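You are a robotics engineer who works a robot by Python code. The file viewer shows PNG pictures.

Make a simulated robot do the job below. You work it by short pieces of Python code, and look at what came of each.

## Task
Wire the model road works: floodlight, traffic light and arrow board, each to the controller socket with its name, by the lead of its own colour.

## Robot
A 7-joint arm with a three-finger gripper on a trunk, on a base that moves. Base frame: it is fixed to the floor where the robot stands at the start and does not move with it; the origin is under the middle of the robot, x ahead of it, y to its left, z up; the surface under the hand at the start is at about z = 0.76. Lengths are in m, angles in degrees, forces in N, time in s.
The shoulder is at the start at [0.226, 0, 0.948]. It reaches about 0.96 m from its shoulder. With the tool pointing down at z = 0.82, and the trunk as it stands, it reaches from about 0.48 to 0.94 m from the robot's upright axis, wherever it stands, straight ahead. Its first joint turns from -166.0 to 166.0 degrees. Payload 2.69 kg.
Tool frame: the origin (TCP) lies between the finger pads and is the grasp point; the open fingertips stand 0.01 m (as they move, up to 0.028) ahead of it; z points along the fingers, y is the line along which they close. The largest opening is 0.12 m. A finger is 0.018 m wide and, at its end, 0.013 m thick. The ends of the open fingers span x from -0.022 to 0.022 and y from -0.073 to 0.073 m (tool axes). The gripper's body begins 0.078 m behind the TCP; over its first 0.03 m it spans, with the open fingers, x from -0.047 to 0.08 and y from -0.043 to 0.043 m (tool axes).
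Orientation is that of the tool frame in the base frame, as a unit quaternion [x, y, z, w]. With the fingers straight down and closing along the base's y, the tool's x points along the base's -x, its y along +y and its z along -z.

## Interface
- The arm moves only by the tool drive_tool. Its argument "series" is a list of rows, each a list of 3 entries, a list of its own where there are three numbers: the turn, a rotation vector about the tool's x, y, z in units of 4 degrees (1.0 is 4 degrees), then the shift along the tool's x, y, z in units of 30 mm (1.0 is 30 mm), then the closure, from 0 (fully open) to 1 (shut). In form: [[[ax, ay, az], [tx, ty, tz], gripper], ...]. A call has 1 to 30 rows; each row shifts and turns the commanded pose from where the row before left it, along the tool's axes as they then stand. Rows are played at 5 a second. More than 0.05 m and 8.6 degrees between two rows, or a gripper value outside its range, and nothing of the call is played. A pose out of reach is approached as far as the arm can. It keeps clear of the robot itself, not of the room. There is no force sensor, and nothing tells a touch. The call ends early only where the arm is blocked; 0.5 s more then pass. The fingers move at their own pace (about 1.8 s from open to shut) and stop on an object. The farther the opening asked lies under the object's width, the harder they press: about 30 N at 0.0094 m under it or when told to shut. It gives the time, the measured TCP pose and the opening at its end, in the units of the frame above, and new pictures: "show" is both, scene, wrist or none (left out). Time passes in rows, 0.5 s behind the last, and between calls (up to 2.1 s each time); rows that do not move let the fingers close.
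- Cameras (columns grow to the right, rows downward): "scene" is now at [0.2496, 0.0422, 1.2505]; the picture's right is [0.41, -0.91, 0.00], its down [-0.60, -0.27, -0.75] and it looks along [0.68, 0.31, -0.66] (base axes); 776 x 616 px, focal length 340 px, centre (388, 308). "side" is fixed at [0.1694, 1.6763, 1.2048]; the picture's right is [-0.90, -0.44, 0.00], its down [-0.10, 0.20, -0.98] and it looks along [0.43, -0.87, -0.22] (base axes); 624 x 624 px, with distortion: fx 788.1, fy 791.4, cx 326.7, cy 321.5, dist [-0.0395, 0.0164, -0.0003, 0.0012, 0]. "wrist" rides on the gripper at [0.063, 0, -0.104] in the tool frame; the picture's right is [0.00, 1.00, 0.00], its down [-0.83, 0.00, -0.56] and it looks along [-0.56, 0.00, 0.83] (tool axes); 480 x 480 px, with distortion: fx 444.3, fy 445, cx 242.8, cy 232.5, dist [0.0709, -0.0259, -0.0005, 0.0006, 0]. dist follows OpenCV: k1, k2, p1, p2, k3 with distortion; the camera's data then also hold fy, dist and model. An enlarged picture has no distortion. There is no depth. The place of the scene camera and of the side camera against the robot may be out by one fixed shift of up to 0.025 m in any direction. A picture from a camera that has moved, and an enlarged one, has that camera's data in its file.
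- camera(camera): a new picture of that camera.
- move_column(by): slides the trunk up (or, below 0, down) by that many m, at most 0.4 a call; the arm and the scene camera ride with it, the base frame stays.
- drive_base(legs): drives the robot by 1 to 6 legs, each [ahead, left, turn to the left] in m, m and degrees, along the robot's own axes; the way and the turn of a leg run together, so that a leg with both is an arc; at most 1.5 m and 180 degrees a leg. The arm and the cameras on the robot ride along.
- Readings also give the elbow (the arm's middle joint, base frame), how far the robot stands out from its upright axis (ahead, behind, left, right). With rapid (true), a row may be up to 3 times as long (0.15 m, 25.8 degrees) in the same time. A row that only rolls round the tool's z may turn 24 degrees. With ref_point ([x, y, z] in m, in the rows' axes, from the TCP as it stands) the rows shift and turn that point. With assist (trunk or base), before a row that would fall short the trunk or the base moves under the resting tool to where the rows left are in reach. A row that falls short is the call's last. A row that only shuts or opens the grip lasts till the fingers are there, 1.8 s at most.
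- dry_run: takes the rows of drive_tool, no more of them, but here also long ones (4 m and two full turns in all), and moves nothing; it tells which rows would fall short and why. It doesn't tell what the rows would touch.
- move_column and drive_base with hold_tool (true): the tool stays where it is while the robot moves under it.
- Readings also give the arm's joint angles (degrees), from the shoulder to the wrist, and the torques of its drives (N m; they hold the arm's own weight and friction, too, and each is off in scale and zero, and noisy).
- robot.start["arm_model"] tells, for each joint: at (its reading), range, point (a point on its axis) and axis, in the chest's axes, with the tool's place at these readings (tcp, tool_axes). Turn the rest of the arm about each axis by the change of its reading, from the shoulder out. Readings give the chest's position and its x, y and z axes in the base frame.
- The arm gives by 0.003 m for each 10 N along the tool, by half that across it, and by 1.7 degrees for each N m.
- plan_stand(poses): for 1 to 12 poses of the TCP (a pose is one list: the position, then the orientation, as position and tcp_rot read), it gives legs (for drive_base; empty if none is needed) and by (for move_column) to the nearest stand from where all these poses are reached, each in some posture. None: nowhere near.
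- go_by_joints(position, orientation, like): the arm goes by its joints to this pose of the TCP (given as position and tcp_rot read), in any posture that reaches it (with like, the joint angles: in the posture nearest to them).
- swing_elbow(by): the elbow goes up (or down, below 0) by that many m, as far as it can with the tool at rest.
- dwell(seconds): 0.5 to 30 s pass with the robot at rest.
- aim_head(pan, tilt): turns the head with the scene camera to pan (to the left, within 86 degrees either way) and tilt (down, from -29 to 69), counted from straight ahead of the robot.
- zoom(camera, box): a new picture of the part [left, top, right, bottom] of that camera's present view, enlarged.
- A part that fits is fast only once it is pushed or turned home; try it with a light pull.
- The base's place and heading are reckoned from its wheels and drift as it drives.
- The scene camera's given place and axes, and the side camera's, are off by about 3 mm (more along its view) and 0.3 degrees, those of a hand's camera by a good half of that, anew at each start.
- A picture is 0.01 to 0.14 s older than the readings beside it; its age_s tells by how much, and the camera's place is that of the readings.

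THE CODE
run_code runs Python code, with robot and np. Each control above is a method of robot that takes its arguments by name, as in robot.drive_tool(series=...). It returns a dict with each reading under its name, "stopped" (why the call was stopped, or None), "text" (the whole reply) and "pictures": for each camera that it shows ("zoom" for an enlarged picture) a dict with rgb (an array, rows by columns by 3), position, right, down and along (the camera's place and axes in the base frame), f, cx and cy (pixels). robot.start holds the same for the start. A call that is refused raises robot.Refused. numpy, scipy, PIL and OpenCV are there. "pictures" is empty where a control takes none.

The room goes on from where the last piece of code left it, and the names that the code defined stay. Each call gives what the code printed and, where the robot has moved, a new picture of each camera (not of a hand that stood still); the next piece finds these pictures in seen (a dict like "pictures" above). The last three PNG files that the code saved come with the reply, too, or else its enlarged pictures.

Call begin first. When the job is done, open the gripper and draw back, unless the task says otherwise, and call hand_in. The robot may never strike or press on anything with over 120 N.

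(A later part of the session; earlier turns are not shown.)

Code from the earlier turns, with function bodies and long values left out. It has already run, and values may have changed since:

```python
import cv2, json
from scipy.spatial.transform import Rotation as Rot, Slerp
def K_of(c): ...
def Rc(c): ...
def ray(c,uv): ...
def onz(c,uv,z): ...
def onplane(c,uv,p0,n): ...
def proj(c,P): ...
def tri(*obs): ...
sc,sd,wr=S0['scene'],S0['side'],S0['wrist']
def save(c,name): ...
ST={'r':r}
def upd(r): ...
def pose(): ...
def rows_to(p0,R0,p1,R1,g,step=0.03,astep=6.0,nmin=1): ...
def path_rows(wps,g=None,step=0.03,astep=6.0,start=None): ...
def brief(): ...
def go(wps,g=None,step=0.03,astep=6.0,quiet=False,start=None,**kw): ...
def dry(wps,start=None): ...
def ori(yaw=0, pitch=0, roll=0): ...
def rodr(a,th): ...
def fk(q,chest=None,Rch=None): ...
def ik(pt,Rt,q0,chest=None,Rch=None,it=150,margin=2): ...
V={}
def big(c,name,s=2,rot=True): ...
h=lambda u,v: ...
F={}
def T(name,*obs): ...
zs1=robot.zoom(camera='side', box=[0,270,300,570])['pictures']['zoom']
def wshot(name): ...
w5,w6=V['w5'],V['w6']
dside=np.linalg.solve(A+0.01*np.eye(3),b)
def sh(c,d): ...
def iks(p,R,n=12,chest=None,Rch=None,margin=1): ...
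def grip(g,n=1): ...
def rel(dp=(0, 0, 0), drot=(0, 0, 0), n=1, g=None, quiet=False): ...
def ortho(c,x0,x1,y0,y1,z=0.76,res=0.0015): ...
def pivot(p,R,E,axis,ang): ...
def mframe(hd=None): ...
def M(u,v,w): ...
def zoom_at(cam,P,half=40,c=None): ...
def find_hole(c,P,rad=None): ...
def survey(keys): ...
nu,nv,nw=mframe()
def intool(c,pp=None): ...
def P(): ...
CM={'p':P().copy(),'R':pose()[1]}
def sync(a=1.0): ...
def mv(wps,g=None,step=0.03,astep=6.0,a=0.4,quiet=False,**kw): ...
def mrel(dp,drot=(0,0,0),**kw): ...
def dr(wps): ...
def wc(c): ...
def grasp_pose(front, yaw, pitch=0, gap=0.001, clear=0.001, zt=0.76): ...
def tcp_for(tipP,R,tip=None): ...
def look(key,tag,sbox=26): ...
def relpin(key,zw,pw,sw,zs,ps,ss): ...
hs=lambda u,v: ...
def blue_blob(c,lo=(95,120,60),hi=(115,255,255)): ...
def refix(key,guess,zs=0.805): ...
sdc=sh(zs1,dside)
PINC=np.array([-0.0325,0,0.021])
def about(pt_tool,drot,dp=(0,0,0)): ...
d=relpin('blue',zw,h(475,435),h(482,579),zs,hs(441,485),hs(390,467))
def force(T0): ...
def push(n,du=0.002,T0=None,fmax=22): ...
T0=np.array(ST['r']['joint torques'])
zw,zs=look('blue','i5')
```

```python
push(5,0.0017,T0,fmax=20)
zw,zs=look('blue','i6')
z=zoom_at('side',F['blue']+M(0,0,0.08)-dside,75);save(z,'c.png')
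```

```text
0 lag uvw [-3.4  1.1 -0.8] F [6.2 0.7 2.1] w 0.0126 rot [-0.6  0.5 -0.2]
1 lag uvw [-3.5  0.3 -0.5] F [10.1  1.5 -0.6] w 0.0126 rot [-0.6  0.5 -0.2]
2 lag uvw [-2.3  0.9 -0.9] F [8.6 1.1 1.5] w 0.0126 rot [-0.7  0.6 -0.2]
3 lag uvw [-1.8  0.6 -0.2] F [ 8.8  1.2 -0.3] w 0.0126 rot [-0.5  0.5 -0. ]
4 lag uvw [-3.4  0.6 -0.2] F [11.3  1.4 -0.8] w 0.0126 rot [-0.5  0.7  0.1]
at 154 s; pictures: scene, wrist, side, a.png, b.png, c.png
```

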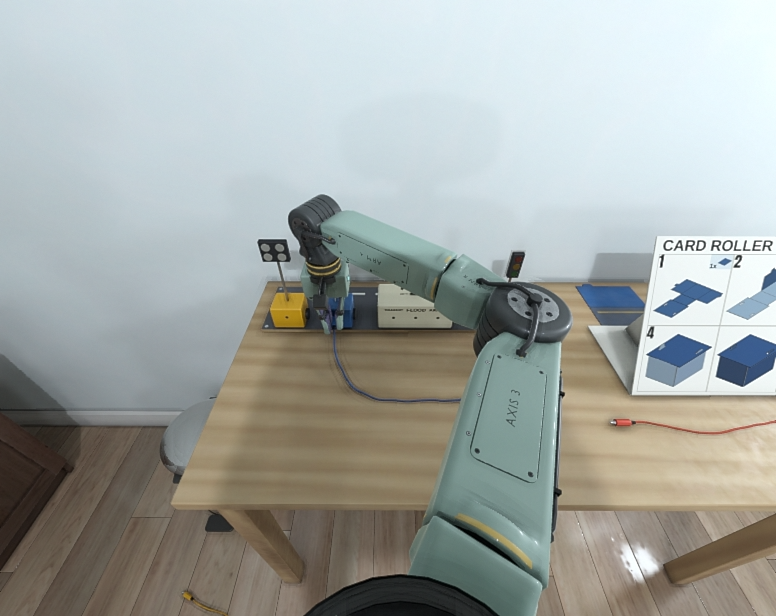

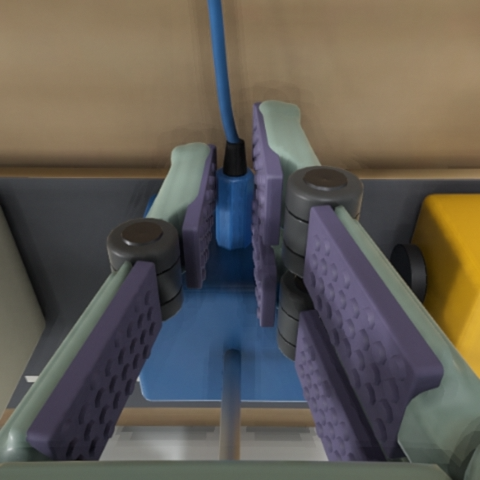

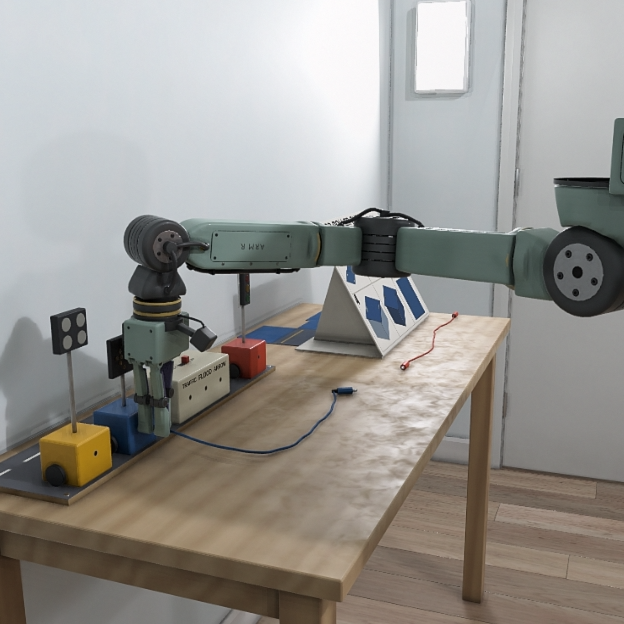

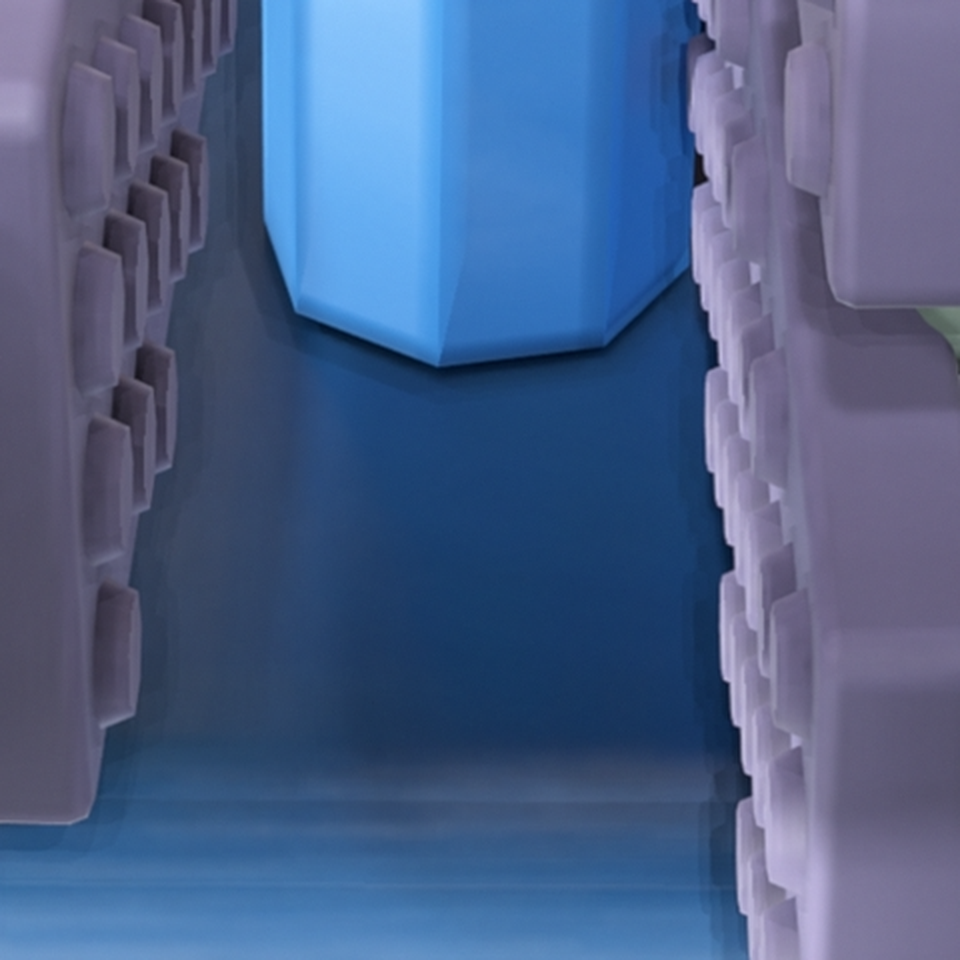

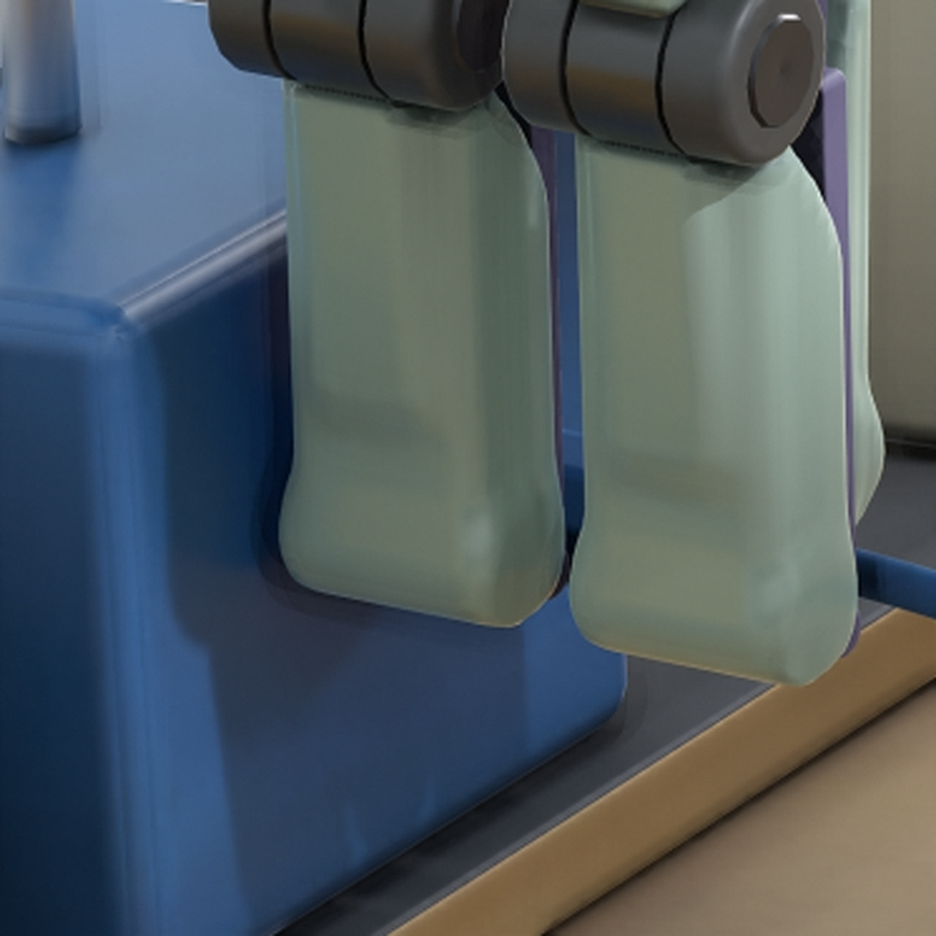

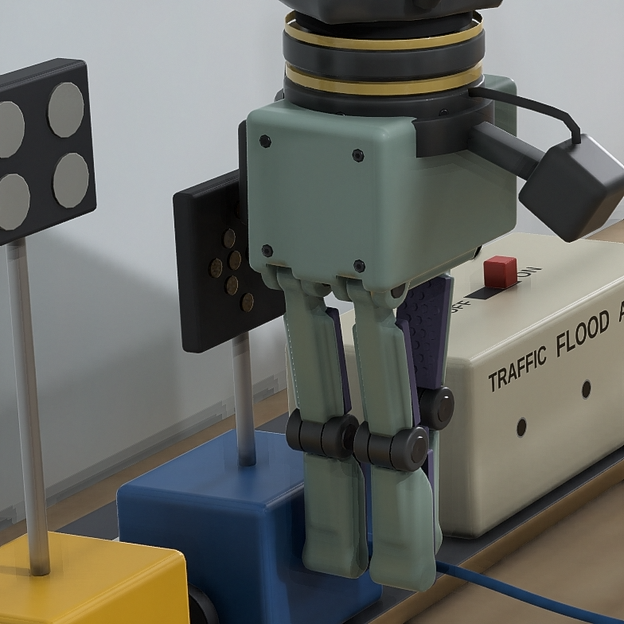

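```python
def side_shift(za,zb,box):
    a=cv2.cvtColor(za['rgb'],cv2.COLOR_RGB2GRAY).astype(np.float32);b=cv2.cvtColor(zb['rgb'],cv2.COLOR_RGB2GRAY).astype(np.float32)
    l,t,r_,bt=box;res=cv2.matchTemplate(b,a[t:bt,l:r_],cv2.TM_CCOEFF_NORMED);_,mx,_,loc=cv2.minMaxLoc(res);return loc[0]-l,loc[1]-t,round(mx,2)
zs_a=zs
push(2,0.0013,T0,fmax=22)
zs_b=zoom_at('side',F['blue']+M(-0.008,0,0)-dside,26);print('shift px (8.3 px/mm)',side_shift(zs_a,zs_b,(230,250,520,440)))
push(4,-0.0018,T0,fmax=30)
zs_c=zoom_at('side',F['blue']+M(-0.008,0,0)-dside,26);print('shift px',side_shift(zs_a,zs_c,(230,250,520,440)))
zw,zs=look('blue','i7')
```

```text
0 lag uvw [-4.6  0.6 -0.1] F [13.7  1.8 -0.1] w 0.0126 rot [-0.6  0.8 -0. ]
1 lag uvw [-5.8  0.6  0. ] F [16.8  2.  -0.3] w 0.0126 rot [-0.6  1.1  0.1]
shift px (8.3 px/mm) (-1, -1, 0.99)
0 lag uvw [-4.   0.6  0. ] F [14.5  1.4  0.3] w 0.0126 rot [-0.6  1.1  0.1]
1 lag uvw [-2.2  0.6  0. ] F [11.8  1.3  0.1] w 0.0126 rot [-0.6  1.   0.2]
2 lag uvw [-0.6  0.6 -0.2] F [6.9 0.5 0.3] w 0.0126 rot [-0.5  0.6  0.1]
3 lag uvw [ 1.   0.5 -0.4] F [ 1.7 -0.2  0.3] w 0.0126 rot [-0.3  0.2 -0. ]
shift px (0, 1, 1.0)
at 156 s; pictures: scene, wrist, side, a.png, b.png
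```

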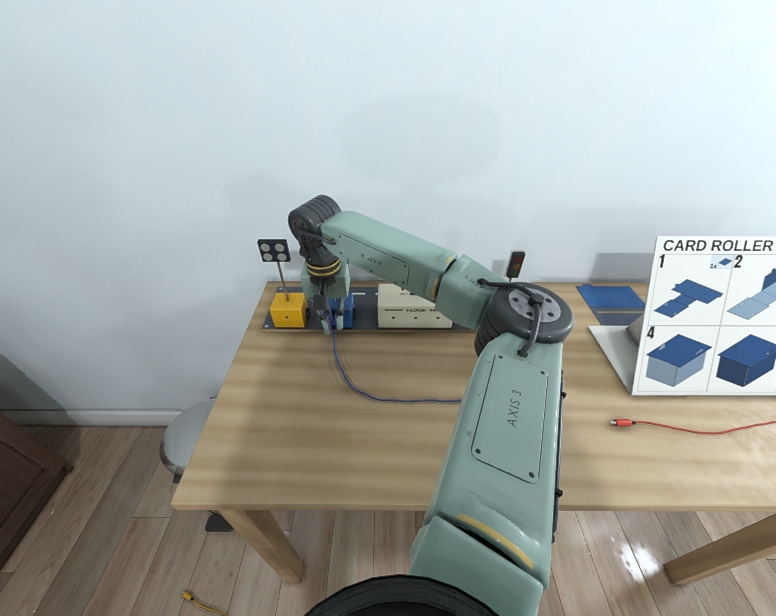

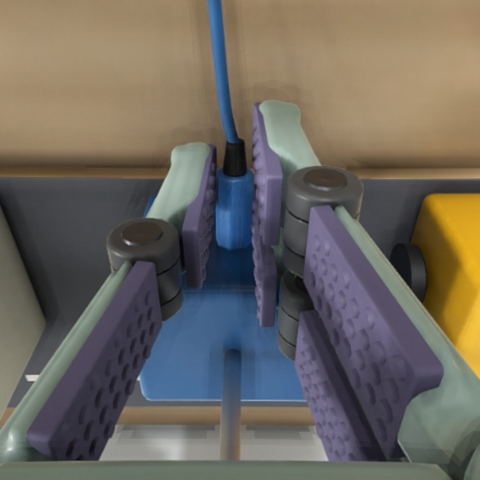

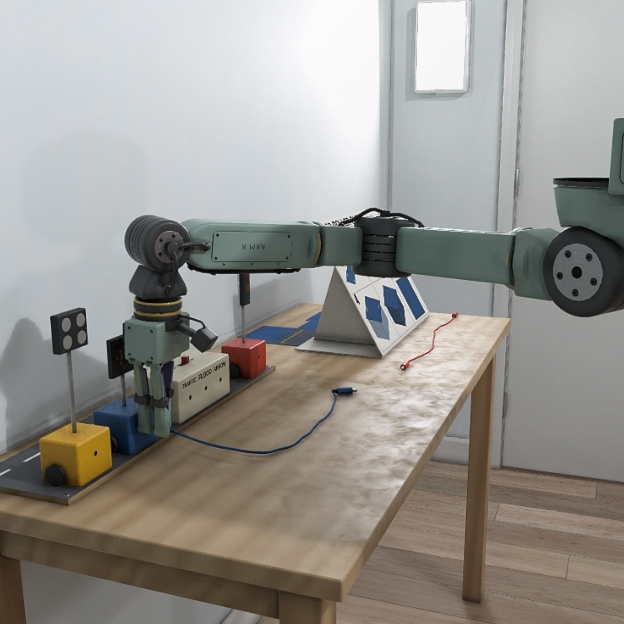

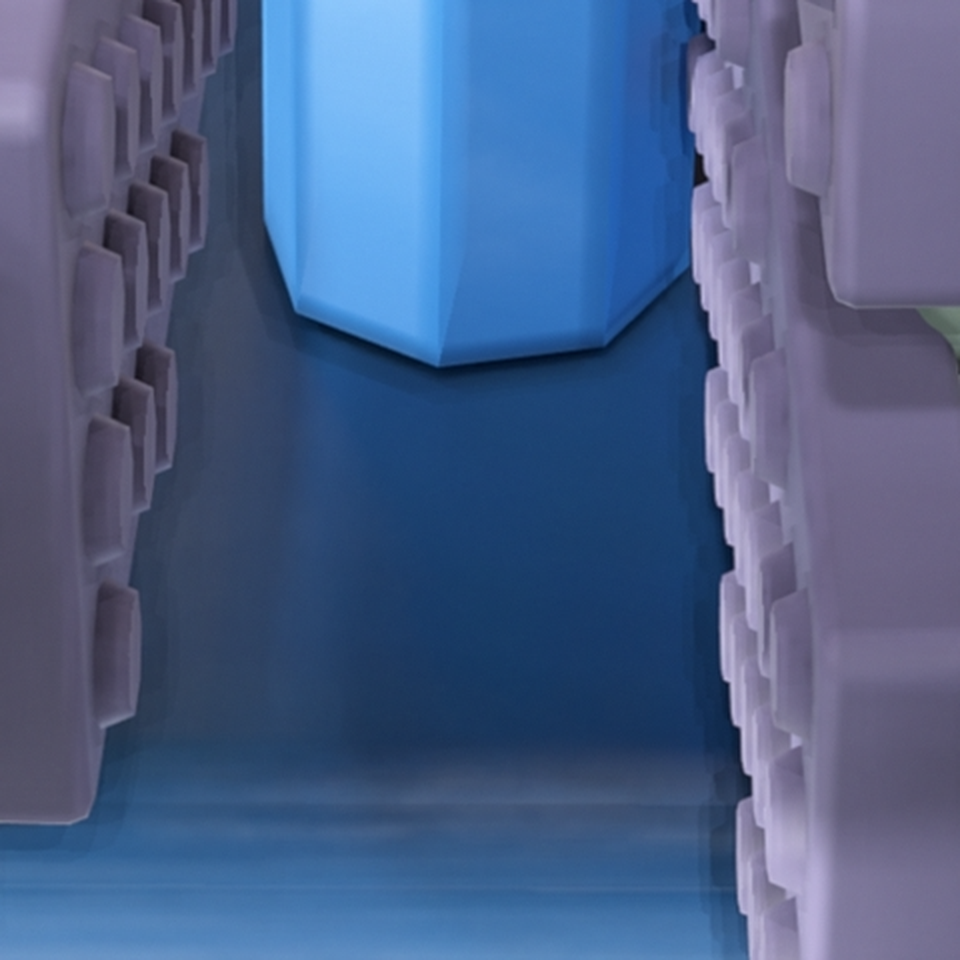

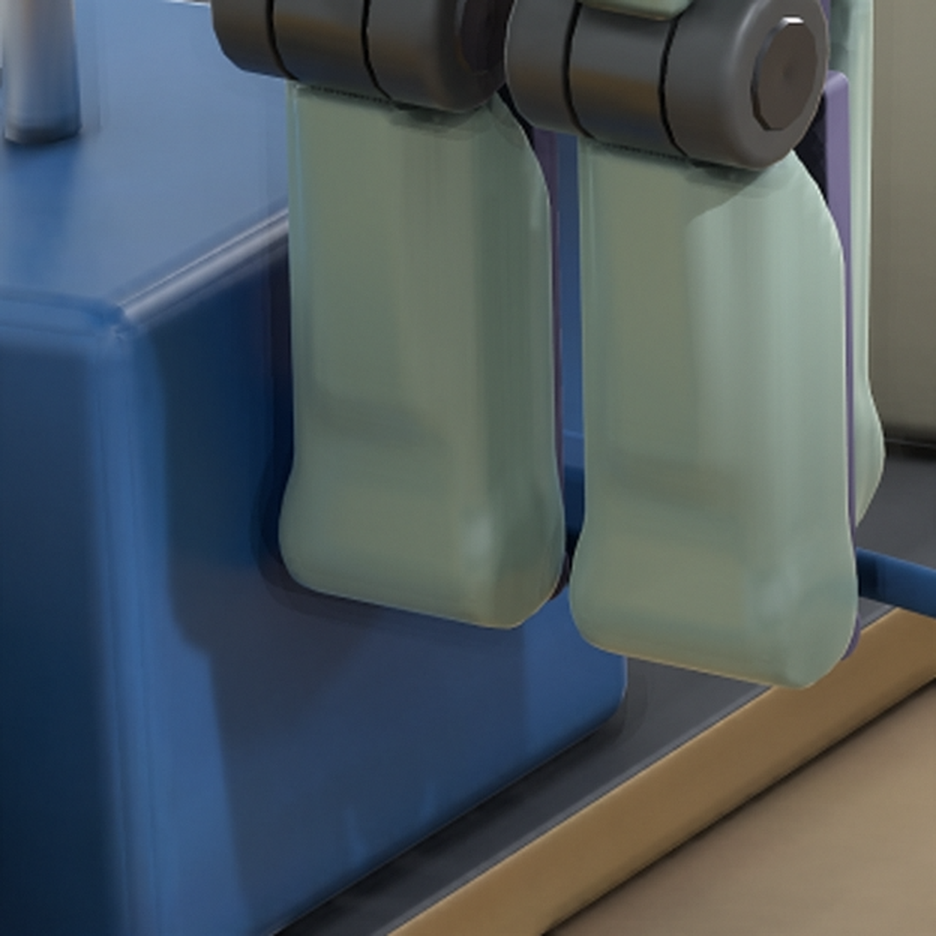

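```python
push(1,-0.002,T0,fmax=30)
zs_c=zoom_at('side',F['blue']+M(-0.008,0,0)-dside,26);print('shift px',side_shift(zs_a,zs_c,(230,250,520,440)))
push(1,0.0035,T0,fmax=30)
grip(0.78)
mrel(M(-0.008,0,0.004),step=0.004,a=0)
mrel(M(-0.04,0,0.045),step=0.012)
zs=zoom_at('side',F['blue']+M(-0.015,0,0)-dside,30);save(zs,'b.png')
zw=zoom_at('wrist',F['blue']+M(-0.012,0,0),60);save(zw,'a.png')
```

```text
0 lag uvw [ 2.8  0.5 -0.6] F [-4.2 -0.9  0.5] w 0.0126 rot [-0.3 -0.2 -0.2]
shift px (1, 2, 0.99)
0 lag uvw [-0.6  0.5 -0.4] F [ 2.  -0.3  1.9] w 0.0126 rot [-0.6  0.3  0.1]
err mm [ 0.3 -0.3  1. ] deg [-0.42 -0.18 -0.04] p [0.8296 0.8547 0.8299] w 0.0261 J [32, 88, -85, 91, -95, 94, -121] T [0.0, 21.68, 9.2, 0.45, -0.07, 0.04, -0.14]
err mm [-0.1 -1.6  0.8] deg [-0.3  -0.29 -0.04] p [0.7894 0.8498 0.8747] w 0.0261 J [36, 92, -81, 99, -91, 97, -116] T [-0.42, 19.7, 9.02, -0.45, -0.02, 0.04, -0.18]
at 160 s; pictures: scene, wrist, side, b.png, a.png
```

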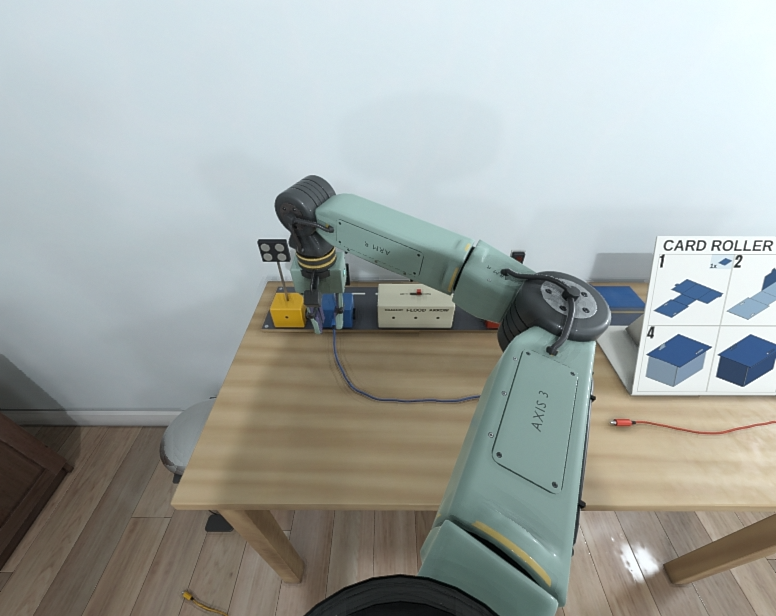

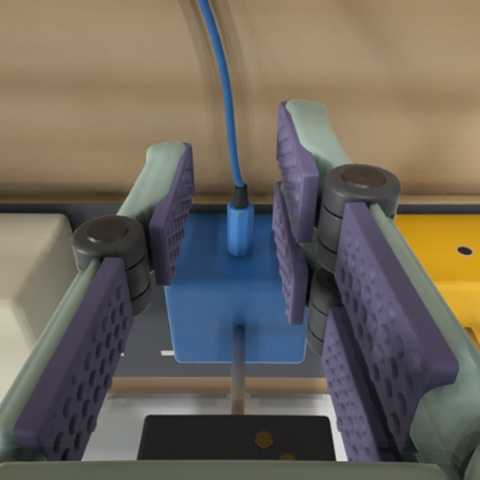

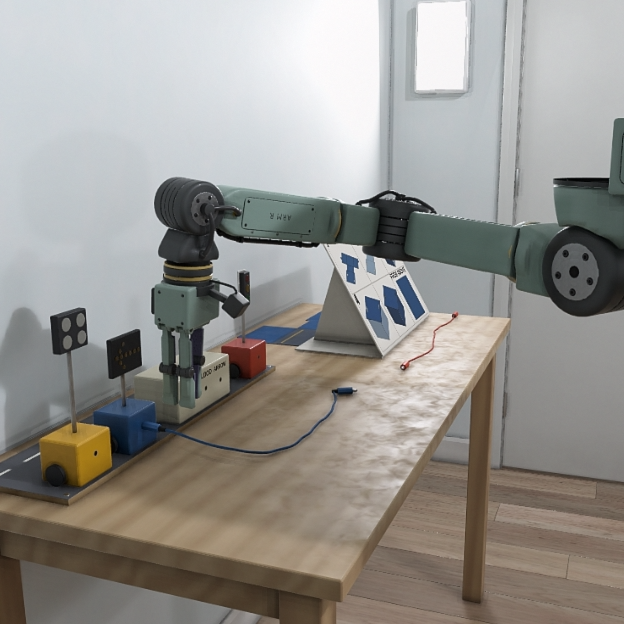

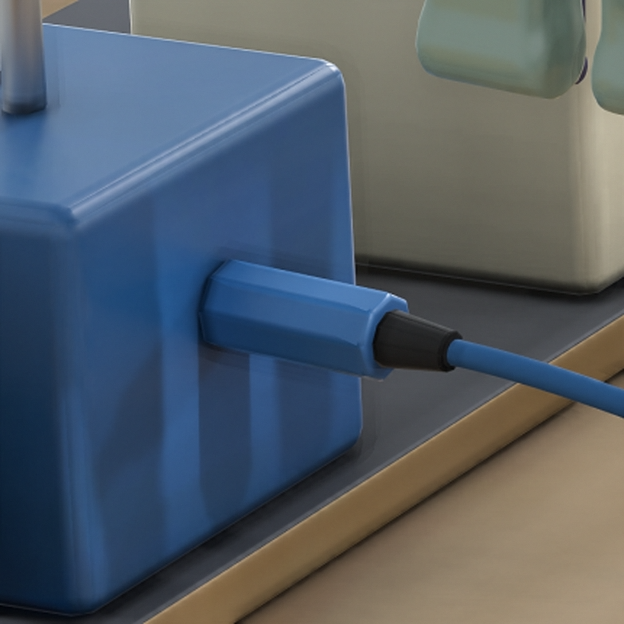

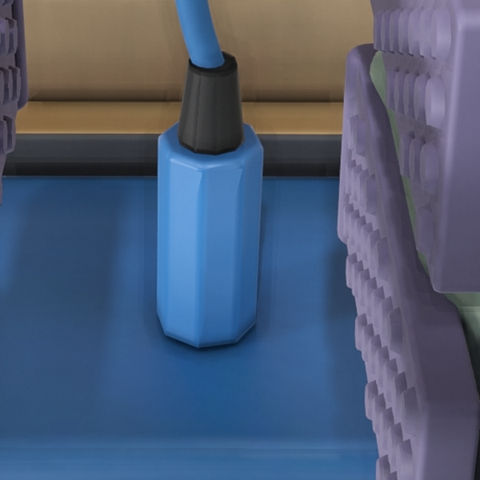

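```python
zq=robot.zoom(camera='side',box=[315,361,375,421])['pictures']['zoom'];save(zq,'b.png')
sdc=sh(sd,dside)
a=onz(sdc,(335,391),0.766);b=onz(sdc,(356,391),0.766);d=b-a;yaw=np.degrees(np.arctan2(d[1],d[0]));print(a,b,yaw)
pc_=(a+b)/2
yaw0=yaw if yaw<40 else yaw-360
wp=[([0.76,0.72,0.90],ori(-40,0)),([pc_[0],pc_[1],0.85],ori(yaw0,0))]
if dr(wp): mv(wp,g=0.7,astep=8)
wshot('p1');z=wc(zoom_at('wrist',pc_,80,V['p1']));V['p1z']=z
big(z,'a.png')
```

```text
[0.7435 0.4907 0.766 ] [0.7106 0.4744 0.766 ] -153.64675189399426
every row is in reach
err mm [-0.5 -0.1 -1.4] deg [ 0.22  0.05 -0.  ] p [0.7265 0.4825 0.8486] w 0.036 J [84, 94, -86, 107, -85, 93, 3] T [-0.04, 18.54, 8.8, -0.34, -0.13, 0.08, -0.19]
at 165 s; pictures: scene, wrist, side, b.png, a.png
```

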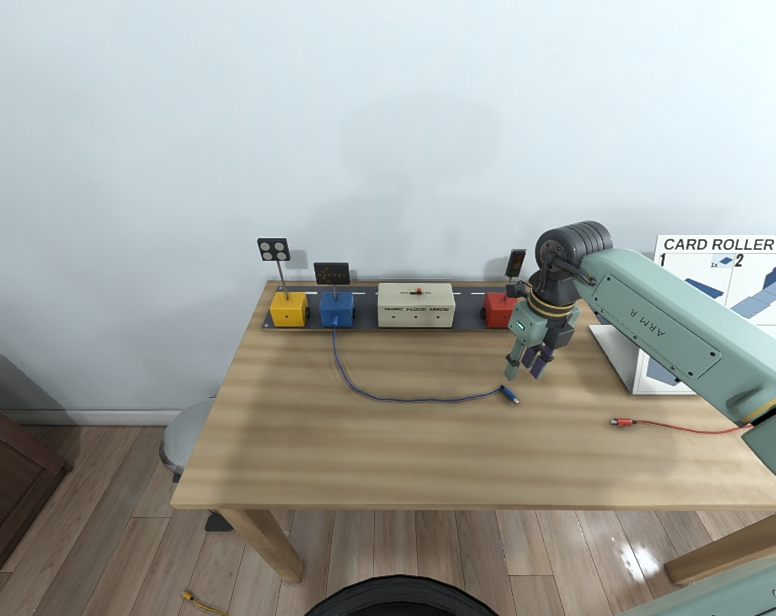

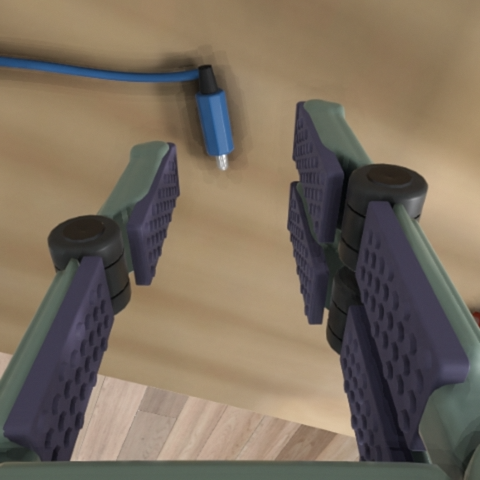

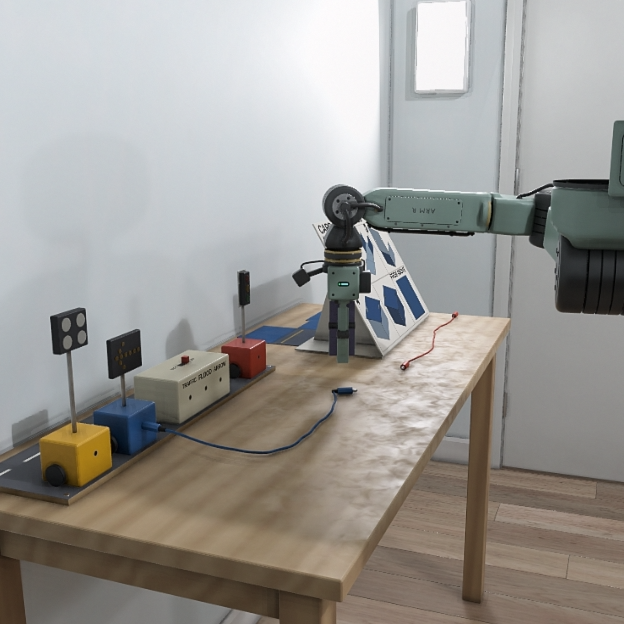

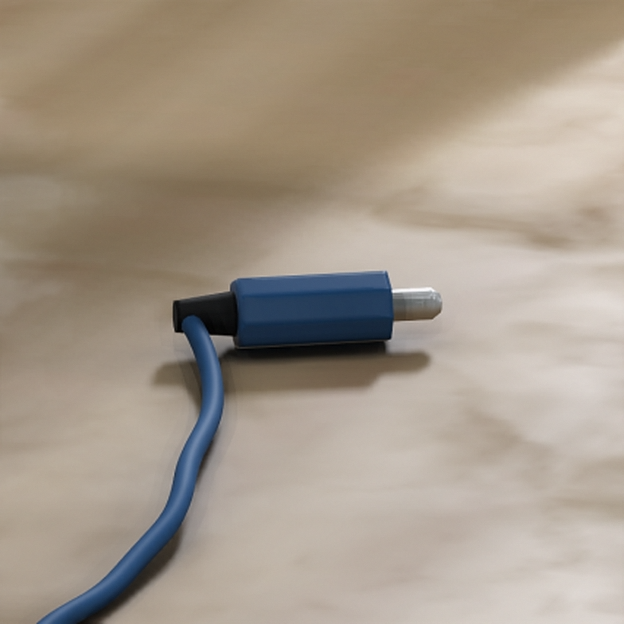

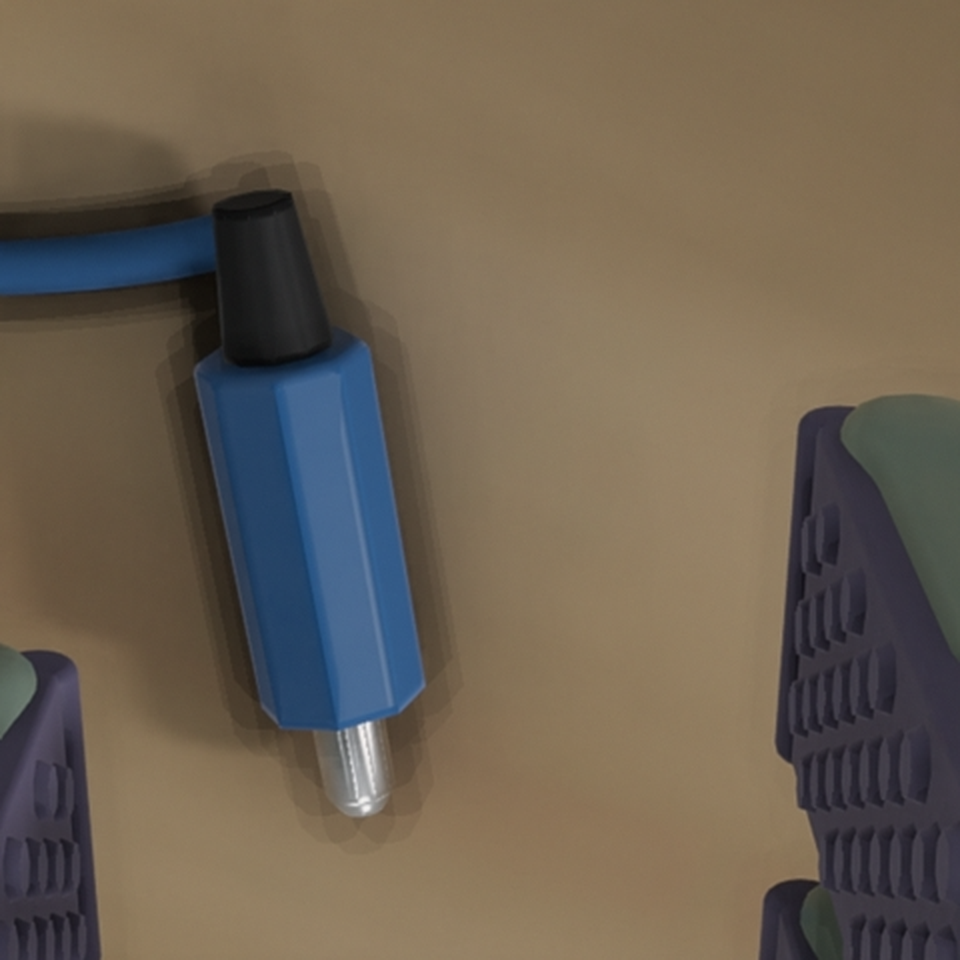

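```python
def plug_from(z,front_top,tip,relief,zt=0.760):
    tf_=onz(z,h(*front_top),zt+0.012);tp_=onz(z,h(*tip),zt+0.006);rl_=onz(z,h(*relief),zt+0.006)
    d=tp_-rl_;yaw=np.degrees(np.arctan2(d[1],d[0]));e=d/np.linalg.norm(d)
    fr=rl_+e*((tf_-rl_)@e);print('front',fr,'yaw',yaw,'len',np.linalg.norm(d),'pin',(tp_-fr)@e)
    return fr,yaw
def hover(fr,yaw,pitch=0,gap=0.002,zt=0.760):
    pg,Rg_=grasp_pose(fr,yaw,pitch,gap=gap,zt=zt)
    mv([(pg+[0,0,0.022],Rg_)],g=0.78)
    mv([(pg+[0,0,0.004],Rg_)],step=0.006)
    z=robot.zoom(camera='wrist',box=[153,110,313,270])['pictures']['zoom'];V['hz']=(z,pose());big(z,'a.png')
    return pg,Rg_
fr,yaw=plug_from(V['p1z'],(365,722),(362,817),(252,200))
pg,Rg_=hover(fr,yaw)
zs=zoom_at('side',fr-dside,30);save(zs,'b.png')
```

```text
front [0.7085 0.483  0.766 ] yaw -145.4636164987307 len 0.04638933263825327 pin 0.010358509998614368
err mm [-0.2  2.6 -1. ] deg [0.04 0.25 0.01] p [0.7281 0.4992 0.81  ] w 0.0257 J [82, 91, -89, 108, -89, 90, -2] T [0.7, 18.4, 9.32, 0.24, -0.01, -0.09, -0.12]
err mm [1.7 0.4 1. ] deg [ 0.04  0.25 -0.09] p [0.73  0.497 0.794] w 0.0257 J [82, 90, -91, 108, -90, 89, -2] T [0.43, 17.93, 8.97, 0.0, -0.08, -0.05, -0.13]
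at 167 s; pictures: scene, wrist, side, a.png, b.png
```

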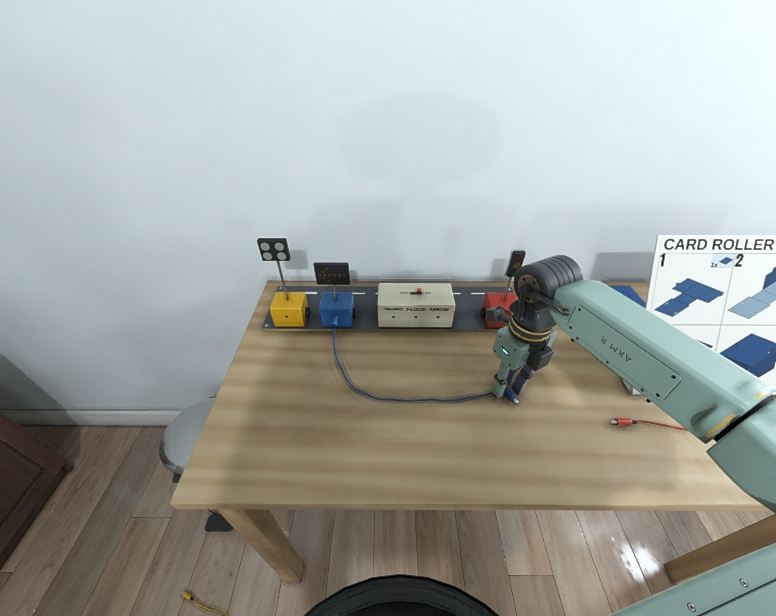

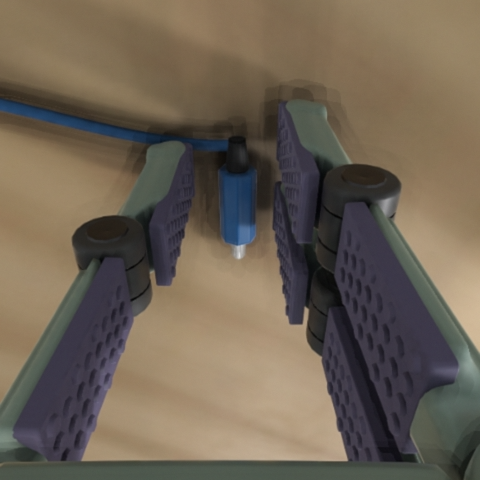

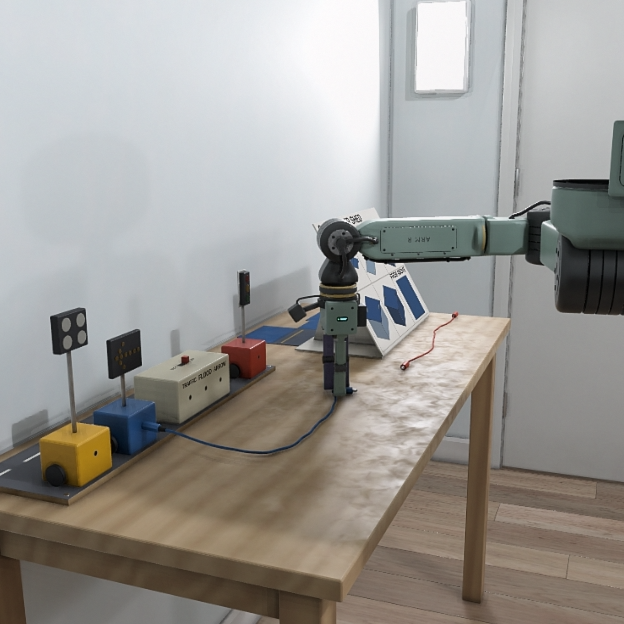

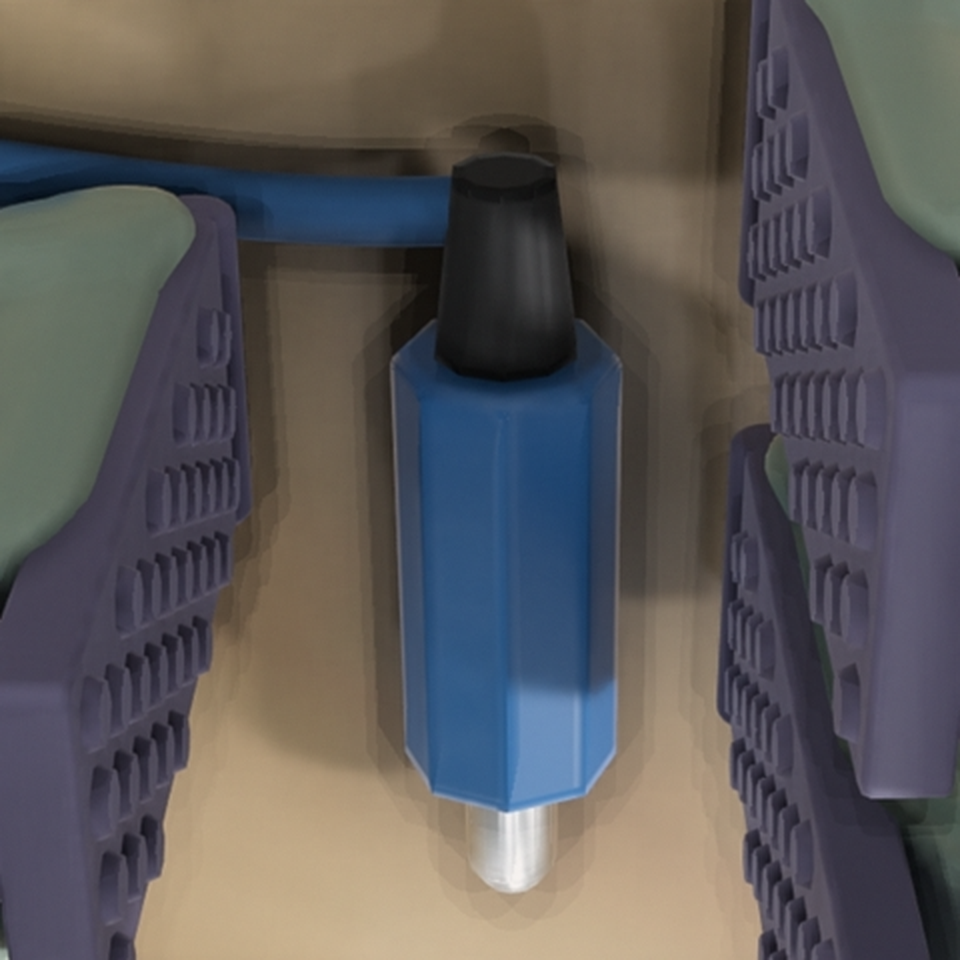

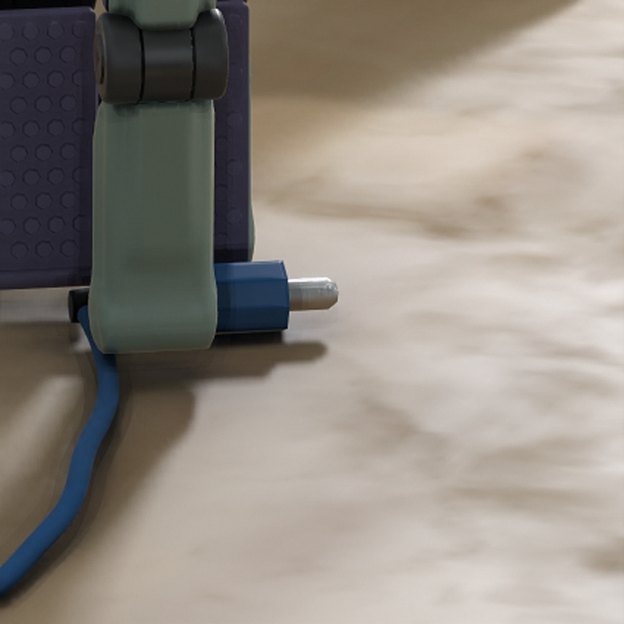

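```python
def finish_grasp(front_top,tip,ztop=0.772,xt=-0.0238,down=0.0038,pitch=0):
    z,pp=V['hz'];zc=wc(z)
    f=onz(zc,h(*front_top),ztop+pp[0][2]-CM['p'][2]);t=onz(zc,h(*tip),ztop-0.006+pp[0][2]-CM['p'][2])
    R=pp[1];e=R.apply([-1,0,0]);e[2]=0;e/=np.linalg.norm(e);l=np.array([-e[1],e[0],0])
    th=np.radians(pitch);want=(-xt-0.022)+0.022*np.cos(th)+0.028*np.sin(th)
    dx=(f-pp[0])@e-want;dy=(t-pp[0])@l
    print('front ahead',(f-pp[0])@e,'dx',dx,'dy',dy)
    mrel(e*dx+l*dy,step=0.002,a=0.2)
    mrel([0,0,-down],step=0.002,a=0.2)
    grip(0.86);grip(1.0);print('width',ST['r']['gripper_width'])
    z=robot.zoom(camera='wrist',box=[153,110,313,270])['pictures']['zoom'];V['gz']=(z,pose());big(z,'a.png')
finish_grasp((510,810),(512,892),ztop=0.7728)
zs=zoom_at('side',fr-dside,30);save(zs,'b.png')
```

```text
front ahead 0.0263294524696168 dx 0.0025294524696167983 dy -0.0005668234230475091
err mm [ 0.6 -0.1  1. ] deg [ 0.06  0.04 -0.06] p [0.7271 0.4957 0.7944] w 0.0257 J [83, 90, -91, 109, -90, 89, -3] T [0.23, 18.43, 8.98, 0.19, -0.05, 0.02, -0.14]
err mm [-1.5 -0.8  0.7] deg [ 0.05  0.03 -0.05] p [0.7252 0.495  0.7905] w 0.0257 J [83, 90, -91, 109, -91, 89, -3] T [0.4, 17.52, 8.92, 0.3, -0.1, -0.09, -0.19]
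width 0.0121
at 170 s; pictures: scene, wrist, side, a.png, b.png
```

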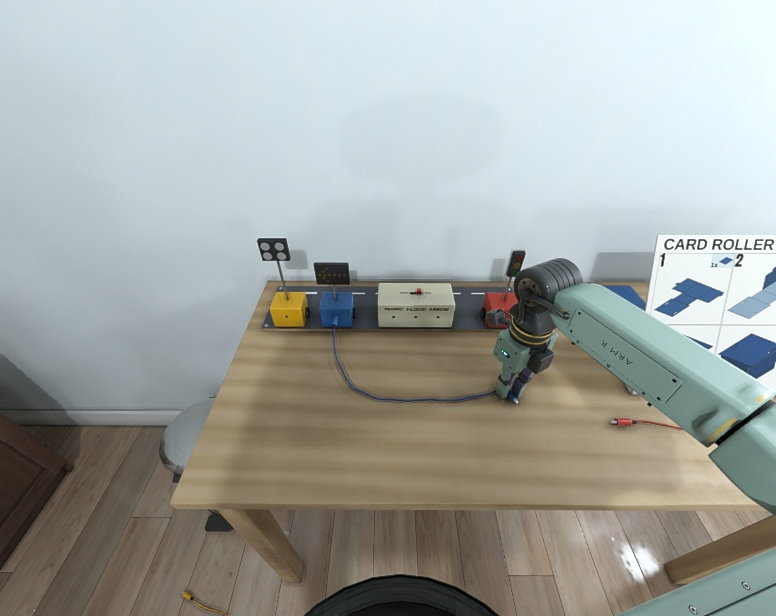

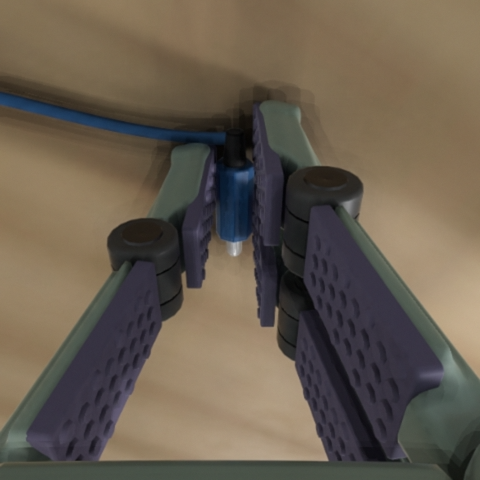

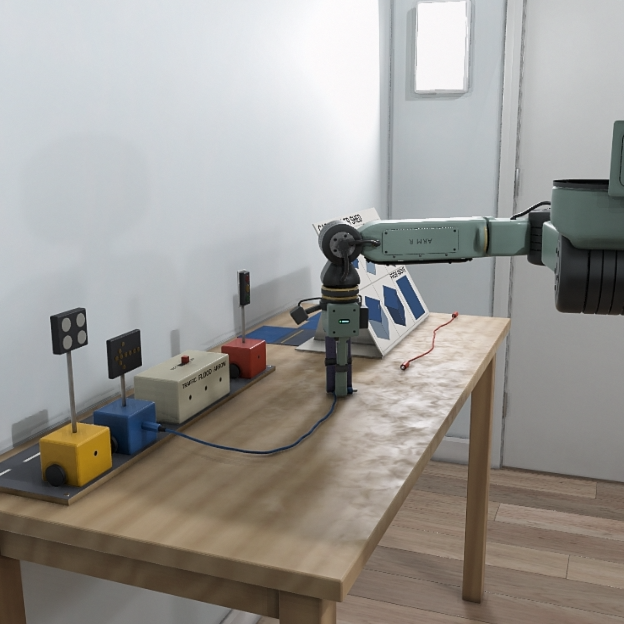

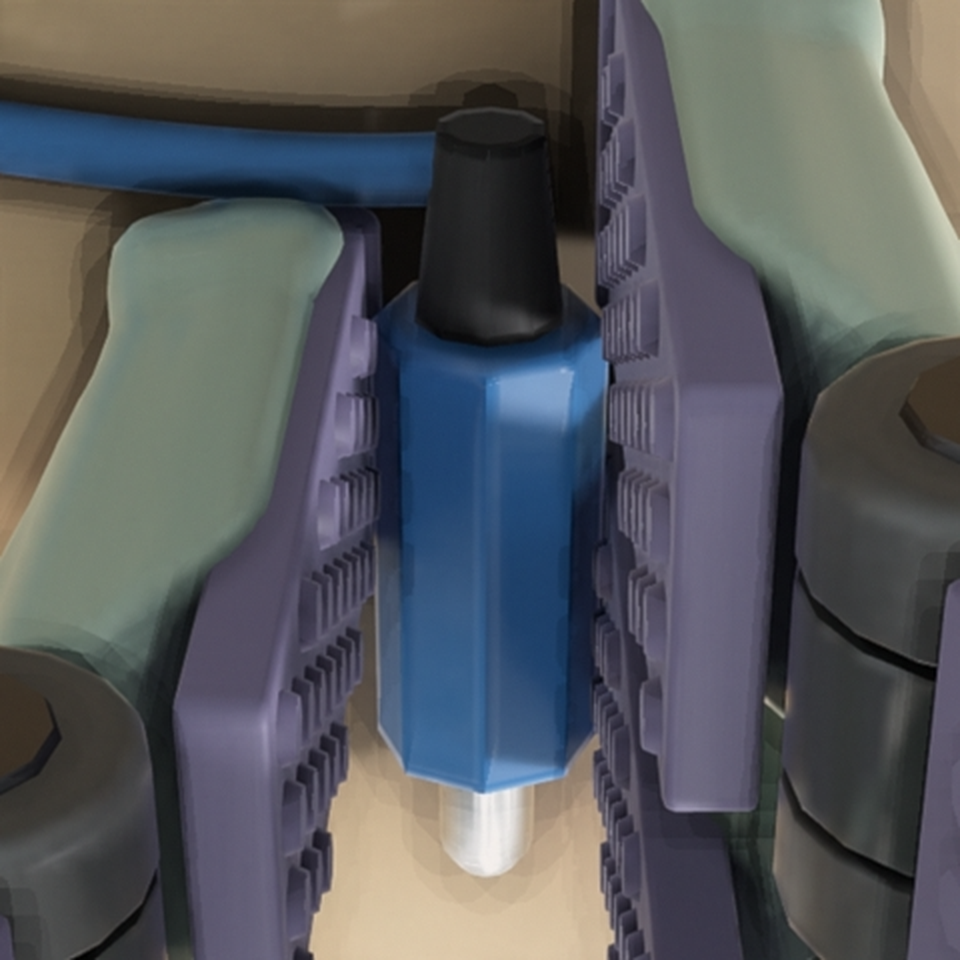

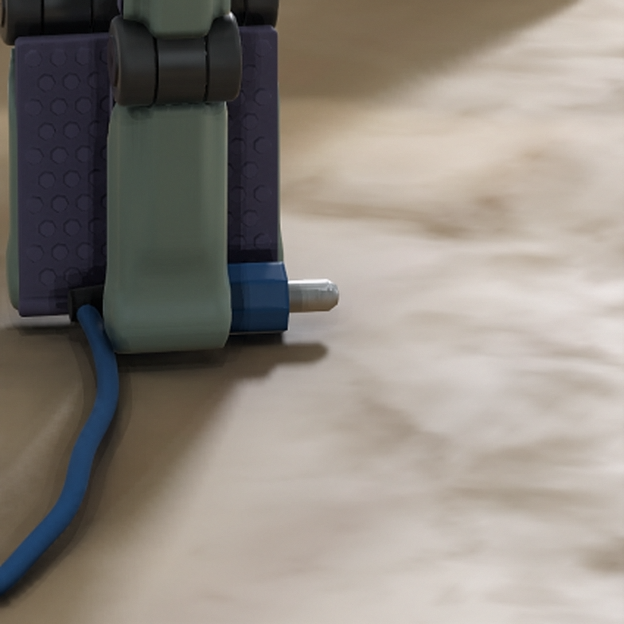

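```python
def regrip(dx,dz=0):
    grip(0.84)
    mrel(CM['R'].apply([dx,0,0])+[0,0,dz],step=0.002,a=0.2)
    grip(1.0);print('width',ST['r']['gripper_width'])
    z=robot.zoom(camera='wrist',box=[153,110,313,270])['pictures']['zoom'];V['gz']=(z,pose());big(z,'a.png')
regrip(0.0022,-0.0005)
zs=zoom_at('side',fr-dside,30);save(zs,'b.png')
```

```text
err mm [-0.5  0.1  0.1] deg [-0.32  0.03 -0.04] p [0.7277 0.497  0.7895] w 0.0193 J [82, 90, -92, 109, -91, 89, -2] T [0.08, 18.49, 9.02, -0.09, -0.07, 0.02, -0.06]
width 0.0125
at 172 s; pictures: scene, wrist, side, a.png, b.png
```

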